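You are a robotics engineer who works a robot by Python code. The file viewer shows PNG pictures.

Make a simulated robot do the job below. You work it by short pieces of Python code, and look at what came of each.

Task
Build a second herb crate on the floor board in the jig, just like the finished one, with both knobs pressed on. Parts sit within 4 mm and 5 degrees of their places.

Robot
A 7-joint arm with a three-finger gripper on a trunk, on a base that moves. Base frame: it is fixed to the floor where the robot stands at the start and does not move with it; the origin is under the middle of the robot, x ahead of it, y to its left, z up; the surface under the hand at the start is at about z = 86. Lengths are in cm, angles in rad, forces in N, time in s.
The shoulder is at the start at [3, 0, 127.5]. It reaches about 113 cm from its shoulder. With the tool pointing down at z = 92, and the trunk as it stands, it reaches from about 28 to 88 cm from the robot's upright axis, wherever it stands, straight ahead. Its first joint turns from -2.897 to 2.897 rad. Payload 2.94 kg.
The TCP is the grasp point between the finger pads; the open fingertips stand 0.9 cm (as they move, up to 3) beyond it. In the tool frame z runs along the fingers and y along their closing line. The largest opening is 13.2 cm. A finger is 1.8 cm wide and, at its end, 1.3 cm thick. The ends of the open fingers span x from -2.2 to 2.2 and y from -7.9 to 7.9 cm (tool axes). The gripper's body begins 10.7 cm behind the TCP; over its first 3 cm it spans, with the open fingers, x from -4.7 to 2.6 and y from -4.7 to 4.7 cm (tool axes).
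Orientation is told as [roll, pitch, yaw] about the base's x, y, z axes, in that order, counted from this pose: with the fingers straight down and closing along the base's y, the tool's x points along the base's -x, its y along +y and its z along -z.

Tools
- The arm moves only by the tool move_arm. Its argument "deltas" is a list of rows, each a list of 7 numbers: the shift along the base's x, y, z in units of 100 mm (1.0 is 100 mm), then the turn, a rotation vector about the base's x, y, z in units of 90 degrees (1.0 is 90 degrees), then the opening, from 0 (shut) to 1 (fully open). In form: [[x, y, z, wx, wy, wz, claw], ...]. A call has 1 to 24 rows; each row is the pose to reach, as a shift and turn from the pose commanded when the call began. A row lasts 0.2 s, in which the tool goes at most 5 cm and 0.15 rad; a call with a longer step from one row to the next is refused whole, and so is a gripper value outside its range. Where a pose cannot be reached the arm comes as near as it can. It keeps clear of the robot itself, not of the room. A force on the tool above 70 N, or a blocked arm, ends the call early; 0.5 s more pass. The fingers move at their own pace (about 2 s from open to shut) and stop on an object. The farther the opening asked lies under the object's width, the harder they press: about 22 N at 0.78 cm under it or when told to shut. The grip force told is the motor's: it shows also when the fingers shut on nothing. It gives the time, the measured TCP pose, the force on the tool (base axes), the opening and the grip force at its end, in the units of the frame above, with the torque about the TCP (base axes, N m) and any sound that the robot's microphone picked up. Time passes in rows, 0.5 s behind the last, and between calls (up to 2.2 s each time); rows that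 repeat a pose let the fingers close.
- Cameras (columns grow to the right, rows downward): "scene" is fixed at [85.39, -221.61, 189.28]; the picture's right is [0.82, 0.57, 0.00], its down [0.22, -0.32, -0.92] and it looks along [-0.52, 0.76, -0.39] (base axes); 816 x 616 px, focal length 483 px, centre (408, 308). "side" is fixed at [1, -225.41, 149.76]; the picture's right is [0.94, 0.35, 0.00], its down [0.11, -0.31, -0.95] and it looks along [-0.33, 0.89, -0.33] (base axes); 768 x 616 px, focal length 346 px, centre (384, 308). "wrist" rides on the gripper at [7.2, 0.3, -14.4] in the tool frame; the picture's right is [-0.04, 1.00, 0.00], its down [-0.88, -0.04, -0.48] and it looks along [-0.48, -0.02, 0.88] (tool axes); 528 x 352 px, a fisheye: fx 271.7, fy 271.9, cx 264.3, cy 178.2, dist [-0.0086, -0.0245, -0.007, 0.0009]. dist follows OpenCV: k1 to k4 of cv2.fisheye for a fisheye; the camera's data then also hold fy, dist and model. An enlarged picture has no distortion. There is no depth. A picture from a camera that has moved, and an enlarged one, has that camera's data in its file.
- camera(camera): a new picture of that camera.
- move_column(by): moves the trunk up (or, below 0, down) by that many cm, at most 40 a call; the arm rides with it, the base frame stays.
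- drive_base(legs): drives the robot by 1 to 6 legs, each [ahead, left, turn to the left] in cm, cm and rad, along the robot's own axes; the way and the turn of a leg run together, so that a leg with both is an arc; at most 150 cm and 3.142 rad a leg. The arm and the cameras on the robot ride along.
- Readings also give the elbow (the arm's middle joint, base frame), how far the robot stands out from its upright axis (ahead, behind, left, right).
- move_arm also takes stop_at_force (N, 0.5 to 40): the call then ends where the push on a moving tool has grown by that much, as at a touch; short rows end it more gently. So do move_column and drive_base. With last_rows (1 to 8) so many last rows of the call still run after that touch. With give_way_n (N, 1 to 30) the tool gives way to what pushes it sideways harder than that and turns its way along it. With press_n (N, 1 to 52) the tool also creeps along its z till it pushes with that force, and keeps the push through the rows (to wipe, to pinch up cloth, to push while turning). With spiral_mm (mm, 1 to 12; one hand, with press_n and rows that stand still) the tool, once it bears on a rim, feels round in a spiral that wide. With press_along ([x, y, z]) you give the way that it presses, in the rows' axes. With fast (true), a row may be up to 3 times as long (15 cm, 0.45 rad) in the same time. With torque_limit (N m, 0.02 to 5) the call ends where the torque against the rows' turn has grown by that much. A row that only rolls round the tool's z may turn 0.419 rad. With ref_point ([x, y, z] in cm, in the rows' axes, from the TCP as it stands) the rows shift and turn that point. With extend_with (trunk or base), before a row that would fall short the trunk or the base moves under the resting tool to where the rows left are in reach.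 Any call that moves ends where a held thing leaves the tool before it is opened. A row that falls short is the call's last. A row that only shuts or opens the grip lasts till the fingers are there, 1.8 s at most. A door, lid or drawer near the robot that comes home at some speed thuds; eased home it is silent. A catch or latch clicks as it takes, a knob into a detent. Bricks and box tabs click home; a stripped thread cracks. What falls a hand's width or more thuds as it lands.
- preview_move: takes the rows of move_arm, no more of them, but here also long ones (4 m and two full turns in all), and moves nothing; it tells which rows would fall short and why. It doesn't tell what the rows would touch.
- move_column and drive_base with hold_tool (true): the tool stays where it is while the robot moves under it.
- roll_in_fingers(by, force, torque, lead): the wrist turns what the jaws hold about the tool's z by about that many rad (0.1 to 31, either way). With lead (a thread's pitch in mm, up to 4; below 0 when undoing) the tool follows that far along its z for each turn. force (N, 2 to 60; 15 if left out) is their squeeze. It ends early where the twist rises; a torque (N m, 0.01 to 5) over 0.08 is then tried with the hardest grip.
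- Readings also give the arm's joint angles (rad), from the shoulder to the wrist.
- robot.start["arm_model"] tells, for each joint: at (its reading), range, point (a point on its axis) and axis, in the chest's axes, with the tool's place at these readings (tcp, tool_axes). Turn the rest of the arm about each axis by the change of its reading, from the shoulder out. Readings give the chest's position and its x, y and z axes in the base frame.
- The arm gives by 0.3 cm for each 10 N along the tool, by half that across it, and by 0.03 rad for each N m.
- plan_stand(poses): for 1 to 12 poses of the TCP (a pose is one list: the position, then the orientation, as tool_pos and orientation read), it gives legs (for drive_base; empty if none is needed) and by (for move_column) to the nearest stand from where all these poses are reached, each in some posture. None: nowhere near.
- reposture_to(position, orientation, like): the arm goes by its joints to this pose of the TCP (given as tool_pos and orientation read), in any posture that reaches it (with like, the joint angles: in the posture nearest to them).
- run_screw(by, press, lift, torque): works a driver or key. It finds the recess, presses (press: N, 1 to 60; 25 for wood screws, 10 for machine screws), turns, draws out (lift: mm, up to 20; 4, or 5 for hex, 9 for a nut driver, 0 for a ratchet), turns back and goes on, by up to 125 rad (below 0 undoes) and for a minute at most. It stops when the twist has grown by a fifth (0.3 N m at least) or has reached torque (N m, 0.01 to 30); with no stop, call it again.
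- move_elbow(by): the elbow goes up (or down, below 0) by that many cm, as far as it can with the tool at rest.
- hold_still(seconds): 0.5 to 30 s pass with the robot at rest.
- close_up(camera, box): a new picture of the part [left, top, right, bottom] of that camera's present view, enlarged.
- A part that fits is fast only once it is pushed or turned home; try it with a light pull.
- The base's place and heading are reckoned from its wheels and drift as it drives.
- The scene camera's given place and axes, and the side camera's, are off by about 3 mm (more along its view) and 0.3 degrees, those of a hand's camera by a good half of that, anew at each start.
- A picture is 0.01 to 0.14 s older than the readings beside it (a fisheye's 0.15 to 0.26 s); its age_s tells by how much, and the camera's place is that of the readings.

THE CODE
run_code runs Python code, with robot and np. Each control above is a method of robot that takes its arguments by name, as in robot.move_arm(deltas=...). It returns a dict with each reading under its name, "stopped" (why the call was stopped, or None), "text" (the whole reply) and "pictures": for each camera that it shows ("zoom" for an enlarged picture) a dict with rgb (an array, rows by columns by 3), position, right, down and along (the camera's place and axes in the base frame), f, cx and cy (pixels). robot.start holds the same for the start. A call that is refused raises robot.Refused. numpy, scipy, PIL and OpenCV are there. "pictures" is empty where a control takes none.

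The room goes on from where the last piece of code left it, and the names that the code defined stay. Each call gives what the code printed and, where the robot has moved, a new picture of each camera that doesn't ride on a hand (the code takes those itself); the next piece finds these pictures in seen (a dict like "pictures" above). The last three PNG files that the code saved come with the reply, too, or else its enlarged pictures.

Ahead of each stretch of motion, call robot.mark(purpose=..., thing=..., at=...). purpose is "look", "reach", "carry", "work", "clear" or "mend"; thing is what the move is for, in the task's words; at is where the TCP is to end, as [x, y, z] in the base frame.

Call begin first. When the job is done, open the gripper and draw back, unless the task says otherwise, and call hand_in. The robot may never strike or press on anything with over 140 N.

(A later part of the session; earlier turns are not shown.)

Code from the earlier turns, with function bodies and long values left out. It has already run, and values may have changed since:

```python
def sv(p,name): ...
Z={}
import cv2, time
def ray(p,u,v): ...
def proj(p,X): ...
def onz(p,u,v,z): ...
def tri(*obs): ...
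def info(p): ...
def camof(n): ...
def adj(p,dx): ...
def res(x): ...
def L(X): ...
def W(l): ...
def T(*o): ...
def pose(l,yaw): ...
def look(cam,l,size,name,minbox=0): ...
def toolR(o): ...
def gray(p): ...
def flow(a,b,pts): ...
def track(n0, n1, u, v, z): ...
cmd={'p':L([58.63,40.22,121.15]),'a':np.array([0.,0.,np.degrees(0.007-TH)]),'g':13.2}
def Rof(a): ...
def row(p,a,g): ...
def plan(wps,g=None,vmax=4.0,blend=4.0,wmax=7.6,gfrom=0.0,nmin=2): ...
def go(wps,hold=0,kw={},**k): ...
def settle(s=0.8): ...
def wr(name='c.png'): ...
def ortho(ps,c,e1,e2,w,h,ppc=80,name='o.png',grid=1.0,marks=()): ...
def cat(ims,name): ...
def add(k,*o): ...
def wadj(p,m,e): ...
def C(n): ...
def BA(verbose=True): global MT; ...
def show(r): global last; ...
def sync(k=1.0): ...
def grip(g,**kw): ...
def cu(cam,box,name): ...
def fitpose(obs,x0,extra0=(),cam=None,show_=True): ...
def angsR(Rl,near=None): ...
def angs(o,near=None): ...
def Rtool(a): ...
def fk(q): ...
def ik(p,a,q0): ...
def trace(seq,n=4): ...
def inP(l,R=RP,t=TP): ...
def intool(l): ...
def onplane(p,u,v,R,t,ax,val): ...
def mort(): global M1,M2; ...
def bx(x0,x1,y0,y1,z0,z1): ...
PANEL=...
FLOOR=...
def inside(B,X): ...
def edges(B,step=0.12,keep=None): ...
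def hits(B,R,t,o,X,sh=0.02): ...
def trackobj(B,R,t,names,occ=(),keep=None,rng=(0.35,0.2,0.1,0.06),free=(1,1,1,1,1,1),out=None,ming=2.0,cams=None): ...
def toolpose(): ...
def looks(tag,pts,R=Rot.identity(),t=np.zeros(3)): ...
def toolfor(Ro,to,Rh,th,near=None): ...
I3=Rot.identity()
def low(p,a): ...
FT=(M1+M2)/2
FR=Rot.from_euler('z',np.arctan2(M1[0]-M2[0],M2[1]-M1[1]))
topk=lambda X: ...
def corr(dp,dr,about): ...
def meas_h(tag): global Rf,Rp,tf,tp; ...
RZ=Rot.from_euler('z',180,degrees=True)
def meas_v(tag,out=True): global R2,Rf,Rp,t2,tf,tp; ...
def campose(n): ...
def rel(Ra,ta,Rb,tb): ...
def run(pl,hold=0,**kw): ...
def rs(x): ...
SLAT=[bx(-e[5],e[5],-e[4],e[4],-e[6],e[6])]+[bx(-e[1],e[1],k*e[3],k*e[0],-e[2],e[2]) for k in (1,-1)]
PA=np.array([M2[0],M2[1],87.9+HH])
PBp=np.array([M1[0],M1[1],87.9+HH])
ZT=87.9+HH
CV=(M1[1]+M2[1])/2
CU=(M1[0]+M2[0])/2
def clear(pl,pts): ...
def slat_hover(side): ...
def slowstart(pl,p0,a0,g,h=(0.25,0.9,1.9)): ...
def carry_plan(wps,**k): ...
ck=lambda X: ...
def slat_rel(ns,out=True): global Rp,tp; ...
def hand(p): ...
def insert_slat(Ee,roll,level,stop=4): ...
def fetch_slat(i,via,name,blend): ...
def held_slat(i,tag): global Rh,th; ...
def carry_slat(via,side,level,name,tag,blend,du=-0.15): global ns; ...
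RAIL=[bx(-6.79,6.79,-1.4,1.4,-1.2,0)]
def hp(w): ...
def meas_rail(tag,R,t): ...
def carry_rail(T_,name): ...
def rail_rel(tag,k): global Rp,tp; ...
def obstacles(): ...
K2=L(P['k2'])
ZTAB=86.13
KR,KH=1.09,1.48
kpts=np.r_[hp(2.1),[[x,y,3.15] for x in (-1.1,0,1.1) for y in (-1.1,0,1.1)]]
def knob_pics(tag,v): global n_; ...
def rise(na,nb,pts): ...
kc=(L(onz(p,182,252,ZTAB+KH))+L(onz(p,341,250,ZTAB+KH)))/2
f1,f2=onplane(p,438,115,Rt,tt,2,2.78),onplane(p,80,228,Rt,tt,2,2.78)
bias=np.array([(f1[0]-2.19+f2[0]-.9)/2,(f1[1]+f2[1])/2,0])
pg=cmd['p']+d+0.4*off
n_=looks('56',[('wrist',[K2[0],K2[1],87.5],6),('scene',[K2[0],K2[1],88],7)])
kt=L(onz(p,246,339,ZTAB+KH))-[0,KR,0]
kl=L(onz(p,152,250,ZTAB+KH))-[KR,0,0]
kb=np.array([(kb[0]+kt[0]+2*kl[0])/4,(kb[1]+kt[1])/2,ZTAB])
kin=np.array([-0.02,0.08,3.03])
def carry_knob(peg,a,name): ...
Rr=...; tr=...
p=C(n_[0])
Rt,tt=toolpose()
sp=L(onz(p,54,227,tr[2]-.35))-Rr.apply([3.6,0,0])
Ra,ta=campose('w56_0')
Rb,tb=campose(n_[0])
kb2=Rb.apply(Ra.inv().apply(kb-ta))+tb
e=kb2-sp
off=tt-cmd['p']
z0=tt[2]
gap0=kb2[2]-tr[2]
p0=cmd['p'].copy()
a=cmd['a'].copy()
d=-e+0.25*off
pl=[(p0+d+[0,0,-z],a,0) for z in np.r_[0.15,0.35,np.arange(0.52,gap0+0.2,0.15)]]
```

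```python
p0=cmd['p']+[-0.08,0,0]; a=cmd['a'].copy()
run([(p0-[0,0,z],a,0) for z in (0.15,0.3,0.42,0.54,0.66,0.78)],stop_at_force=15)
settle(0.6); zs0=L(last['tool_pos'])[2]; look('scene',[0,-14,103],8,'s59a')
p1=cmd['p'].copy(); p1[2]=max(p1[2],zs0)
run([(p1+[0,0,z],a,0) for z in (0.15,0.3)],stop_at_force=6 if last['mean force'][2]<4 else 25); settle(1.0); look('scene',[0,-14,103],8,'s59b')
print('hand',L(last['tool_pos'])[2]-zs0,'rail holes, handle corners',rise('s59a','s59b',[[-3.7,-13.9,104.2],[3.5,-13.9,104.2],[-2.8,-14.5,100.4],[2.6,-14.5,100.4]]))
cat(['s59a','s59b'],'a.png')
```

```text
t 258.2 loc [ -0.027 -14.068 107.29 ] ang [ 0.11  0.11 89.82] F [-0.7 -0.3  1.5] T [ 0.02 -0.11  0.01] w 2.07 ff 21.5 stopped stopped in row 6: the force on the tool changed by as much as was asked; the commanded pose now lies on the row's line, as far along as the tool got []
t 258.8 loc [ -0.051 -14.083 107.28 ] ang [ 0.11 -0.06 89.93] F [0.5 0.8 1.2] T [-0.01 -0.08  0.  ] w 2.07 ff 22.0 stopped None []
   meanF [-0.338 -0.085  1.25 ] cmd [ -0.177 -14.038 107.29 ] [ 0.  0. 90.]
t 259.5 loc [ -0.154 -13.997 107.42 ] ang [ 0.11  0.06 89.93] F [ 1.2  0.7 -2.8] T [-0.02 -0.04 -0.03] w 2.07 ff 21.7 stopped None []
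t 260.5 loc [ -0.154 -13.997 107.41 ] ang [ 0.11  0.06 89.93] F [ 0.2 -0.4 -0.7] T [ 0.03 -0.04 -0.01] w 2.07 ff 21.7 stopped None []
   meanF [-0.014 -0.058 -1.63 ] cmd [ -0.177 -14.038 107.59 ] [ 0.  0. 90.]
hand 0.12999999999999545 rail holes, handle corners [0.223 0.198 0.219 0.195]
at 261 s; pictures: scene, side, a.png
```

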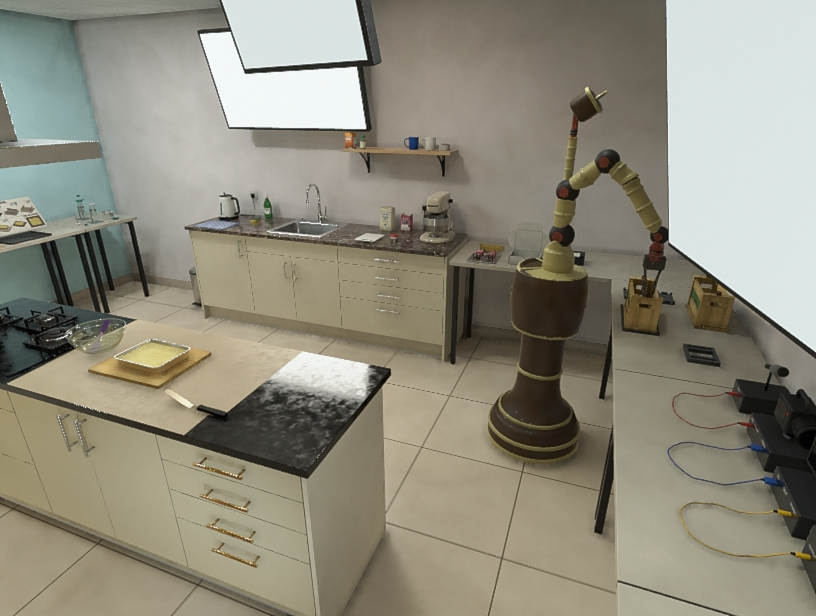

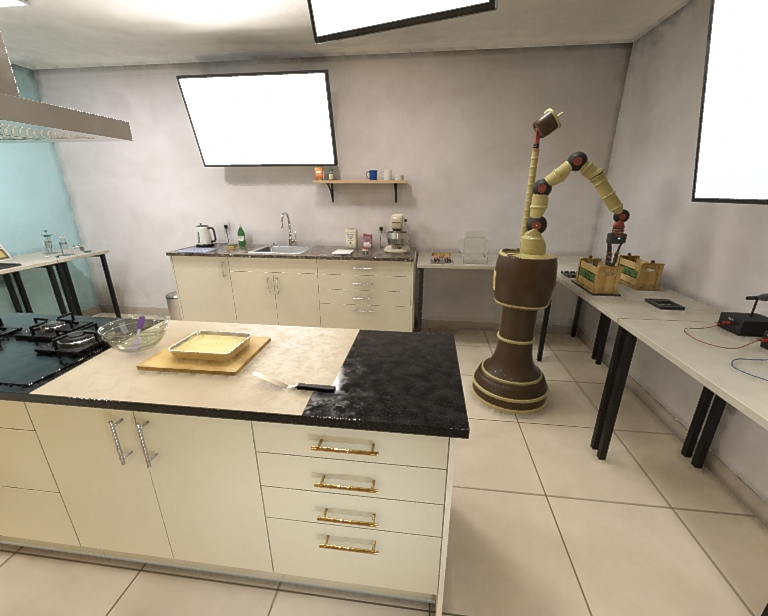

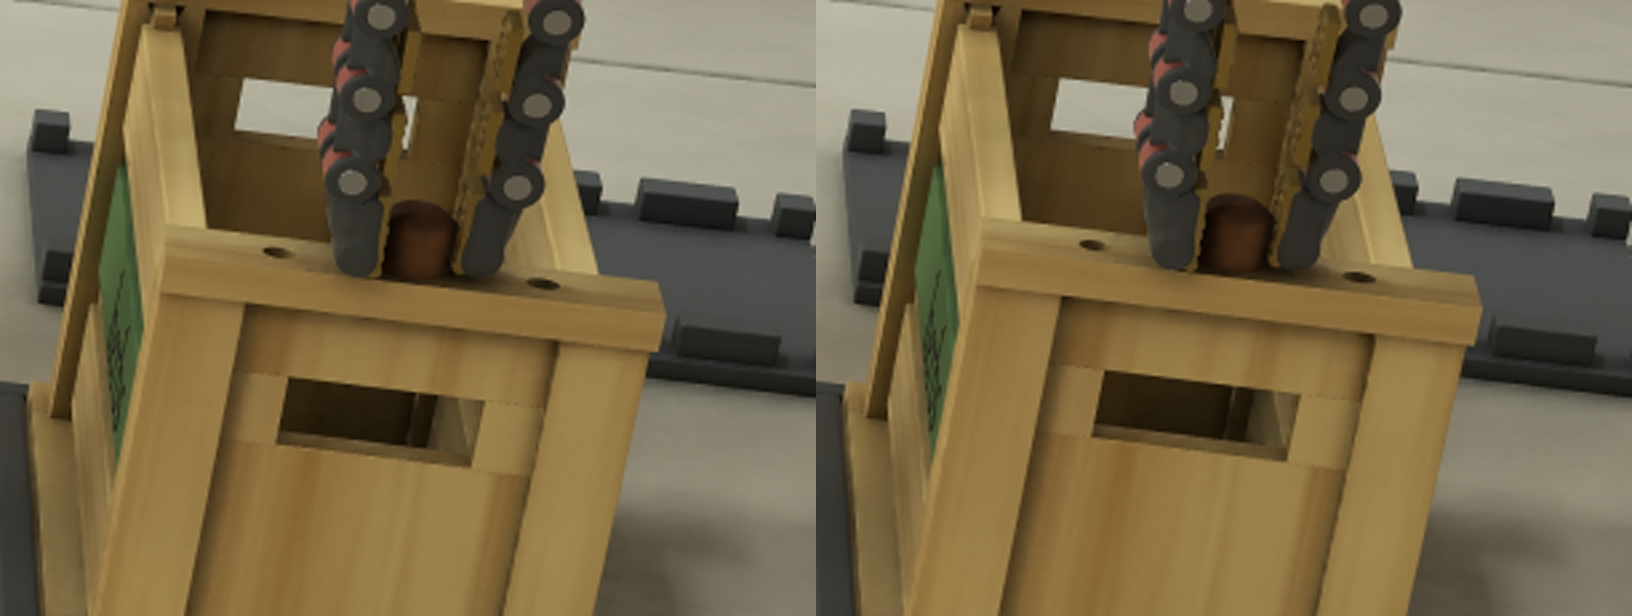

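```python
a=cmd['a'].copy(); pd=p1+[0,0,0.02]
run([(p1+[0,0,0.15],a,0),(pd,a,0),(pd,a,0),(pd,a,4.6)])
robot.mark(purpose='clear',thing='second herb crate',at=list(W([-0.2,-14,122])))
go([([-0.2,-14,122],None)],g=13.2,vmax=3); settle(1.0)
nn=looks('60',[('side',[0,0,96],26),('scene',[0,0,97],22),('side',[32.5,15,96],26),('wrist',[0,-14,99],16),('wrist',[0,12,98],20),('wrist',[0,0,98],22),('side',[-3,12,96],15),('side',[0,-14,96],16)])
cat([nn[0],nn[2]],'a.png'); cat([nn[1],nn[4]],'b.png'); wr('c.png')
use=[nn[0],nn[1],nn[6],nn[7]]
parts={'floor':(FLOOR,FR,FT),'panel left':(PANEL,I3,PA),'panel right':(PANEL,RZ,PBp),'rail left':(RAIL,I3,PA+[0,0,1.2]),'rail right':(RAIL,I3,PBp+[0,0,1.2])}
for k,nm in ((-1,'near'),(1,'far')):
    for j in range(3): parts['slat %s %d'%(nm,j)]=(SLAT,I3,np.array([CU+5.5*k,CV,87.9+2.49+4.98*j]))
for nm,(B,R,t) in parts.items():
    oc=[v for k,v in parts.items() if k!=nm]
    try:
        R_,t_=trackobj(B,R,t,use+(nn[4:6] if 'far' in nm else []),occ=oc,rng=(.2,.1,.06),free=(1,0,1,1,0,1) if 'slat' in nm else (1,1,1,1,1,1),keep=topk if nm=='floor' else None)
        print(nm,'off cm',(t_-t).round(2),'deg',np.degrees((R_*R.inv()).as_rotvec()).round(1))
    except Exception as ex: print(nm,'not seen',ex)
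cu('side',[610,246,670,296],'d_fin2'); print('finished crate shift px',flow(Z['d_fin'],Z['d_fin2'],np.array([[546,190],[253,98],[612,212],[695,222]],float)))
```

```text
t 262.0 loc [ -0.097 -14.103 107.32 ] ang [ 0.06  0.17 89.99] F [0.  0.2 1.7] T [-0.01 -0.02  0.02] w 4.6 ff 0.0 stopped None []
t 263.9 loc [ -0.008 -14.032 122.01 ] ang [ 0.34 -0.12 89.82] F [-0.1 -0.2  0.2] T [ 0.01 -0.01 -0.01] w 13.17 ff 0.1 stopped None []
t 264.9 loc [ -0.011 -14.041 121.86 ] ang [ 0.34 -0.   89.82] F [-0.8  0.1 -0.4] T [ 0.    0.01 -0.02] w 13.17 ff 0.1 stopped None []
   meanF [-0.095 -0.142 -0.16 ] cmd [ -0.2 -14.  122. ] [ 0.  0. 90.]
  fit: n [156, 83, 62, 104] med 0.26
floor off cm [-0.02  0.47 -0.07] deg [ 0.  -0.1 -0. ]
  fit: n [224, 309, 221, 76] med 0.36
panel left off cm [ 0.1   0.29 -0.01] deg [ 0.3  0.  -0.3]
  fit: n [442, 373, 206, 439] med 0.39
panel right off cm [-0.01  0.12 -0.04] deg [-0.2  0.2  0.3]
  fit: n [244, 243, 247] med 0.46
rail left off cm [-0.   -0.08  0.07] deg [ 0.1  0.1 -0.4]
  fit: n [246, 238, 120, 239] med 0.33
rail right off cm [-0.02 -0.1   0.03] deg [-0.1  0.1 -0.2]
  fit: n [203, 109, 199, 88] med 0.41
slat near 0 off cm [ 0.04  0.   -0.01] deg [0.4 0.  0.7]
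  fit: n [211, 109, 211, 103] med 0.33
slat near 1 off cm [0.08 0.   0.01] deg [ 0.1 -0.   0.3]
  fit: n [215, 177, 215, 115] med 0.53
slat near 2 off cm [-0.01  0.    0.05] deg [ 0.3 -0.   0.5]
  fit: n [25, 61, 101] med 0.59
slat far 0 off cm [-0.11  0.   -0.17] deg [ 1.4 -0.  -0.5]
  fit: n [33, 42, 16, 33, 75, 122] med 0.45
slat far 1 off cm [-0.03  0.   -0.02] deg [ 0.7 -0.   0.6]
  fit: n [123, 136, 112, 117, 141, 168] med 0.81
slat far 2 off cm [-0.16  0.    0.07] deg [ 0.1  0.  -0.3]
finished crate shift px [[-6.481 -0.898]
 [-4.919 -0.772]
 [ 0.264 -0.04 ]
 [ 0.071 -0.1  ]]
at 265 s; pictures: scene, side, a.png, b.png, c.png
```

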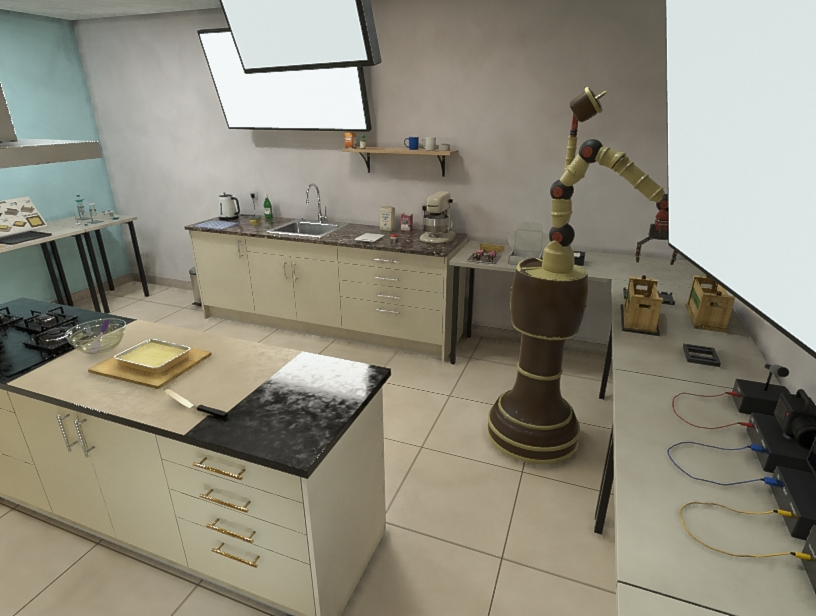

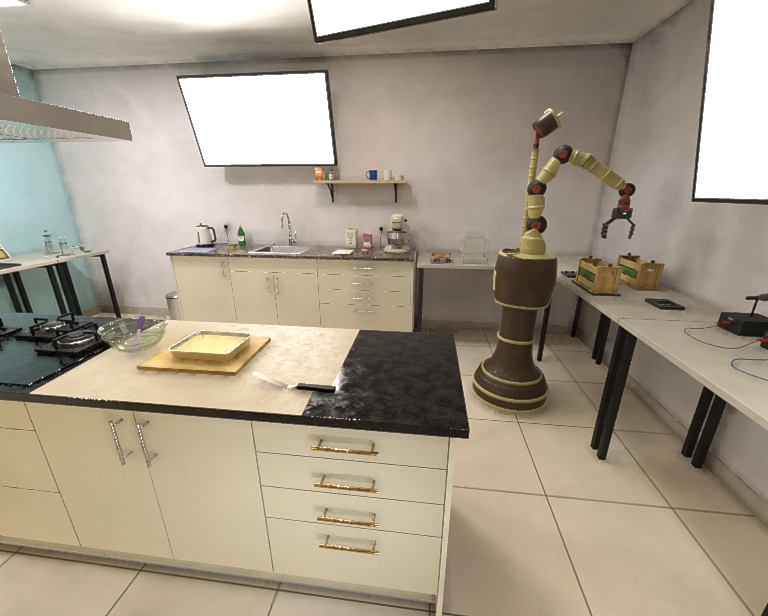

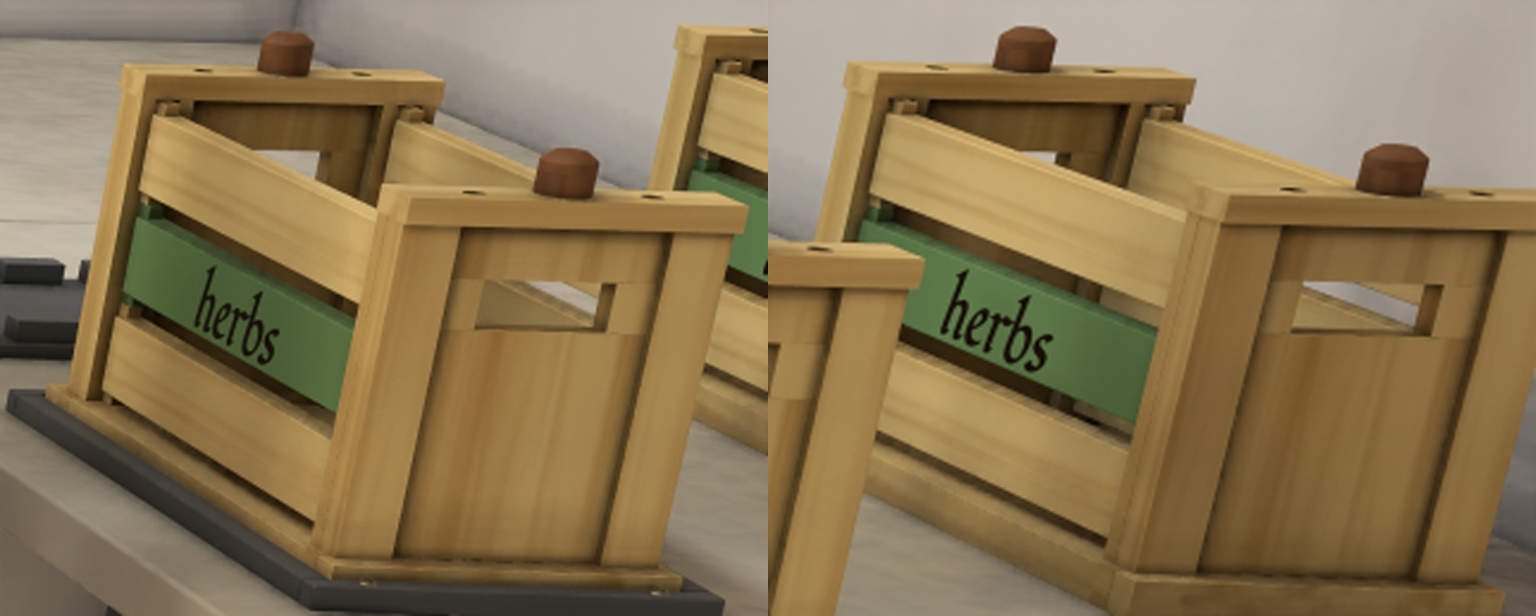

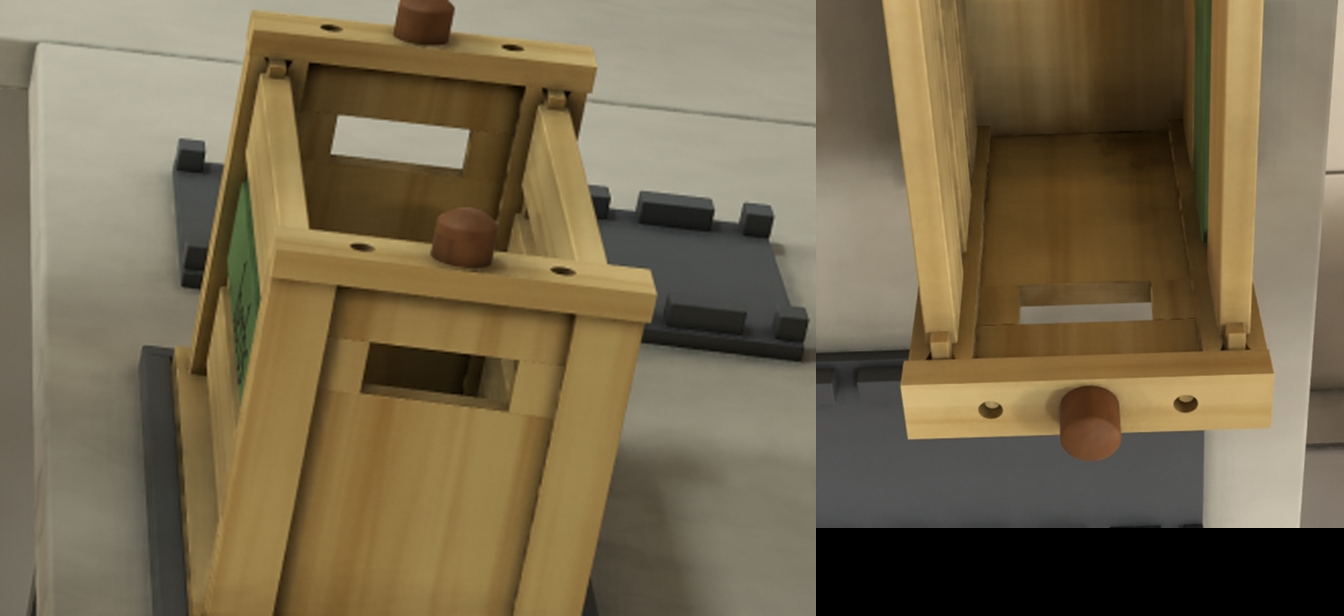

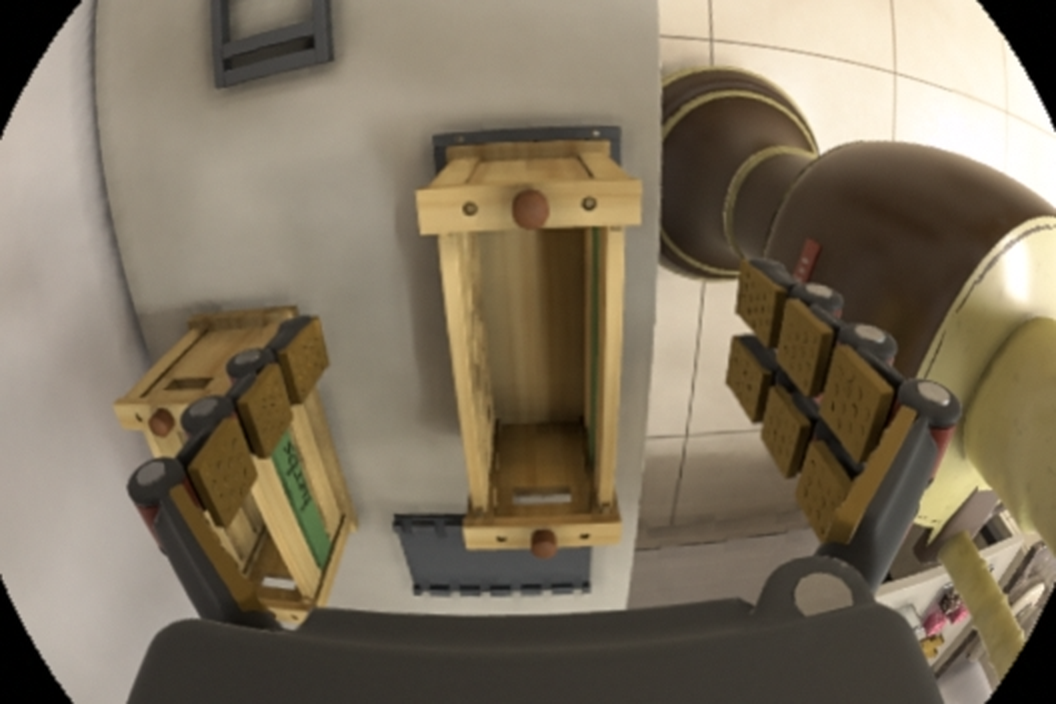

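```python
n_=looks('61',[('wrist',[0,-16,88],17)])
oc=[v for k,v in parts.items() if k!='floor']
Rf,tf=trackobj(FLOOR,FR,FT,n_+[nn[3]],occ=oc,keep=topk,rng=(.3,.2,.1,.06),free=(0,0,1,1,1,0)); print('floor',(tf-FT).round(2))
for nm in ('panel left','panel right','rail left','rail right'):
    B,R,t=parts[nm]; R_,t_=trackobj(B,R,t,n_+nn[3:6],occ=[v for k,v in parts.items() if k!=nm],rng=(.2,.1,.06),free=(0,0,1,1,1,0)); print(nm,(t_-t-(tf-FT)).round(2))
for c in [(546,195),(253,98)]:
    a_=gray(Z['d_fin'])[c[1]-30:c[1]+30,c[0]-40:c[0]+40]; b_=gray(Z['d_fin2'])[c[1]-40:c[1]+40,c[0]-50:c[0]+50]
    m=cv2.matchTemplate(b_,a_,cv2.TM_CCOEFF_NORMED); print('model knob shift px',np.array(np.unravel_index(m.argmax(),m.shape))-10,m.max().round(3))
cat([n_[0],nn[3]],'a.png')
```

```text
fit: n [94, 94] med 0.3
floor [-0.06 -0.03  0.  ]
  fit: n [382, 287] med 0.48
panel left [-0.05  0.09  0.  ]
  fit: n [274, 274] med 0.23
panel right [-0.15  0.1   0.  ]
  fit: n [213] med 0.18
rail left [0.02 0.14 0.  ]
  fit: n [170, 208, 59] med 0.18
rail right [-0.12  0.01  0.  ]
model knob shift px [0 0] 0.998
model knob shift px [0 0] 0.999
at 265 s; pictures: a.png
```

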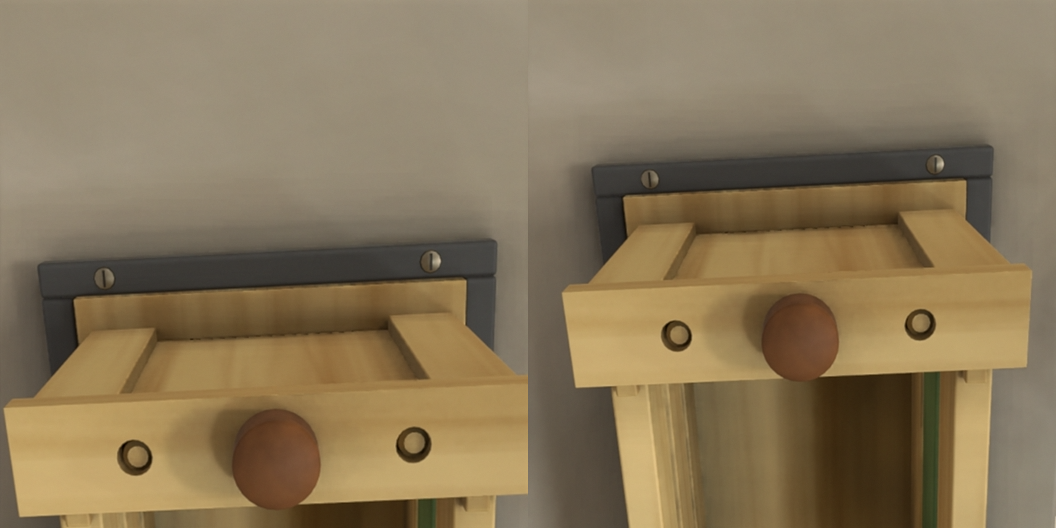

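Request:
hand_in()

```text
Handed in.
```

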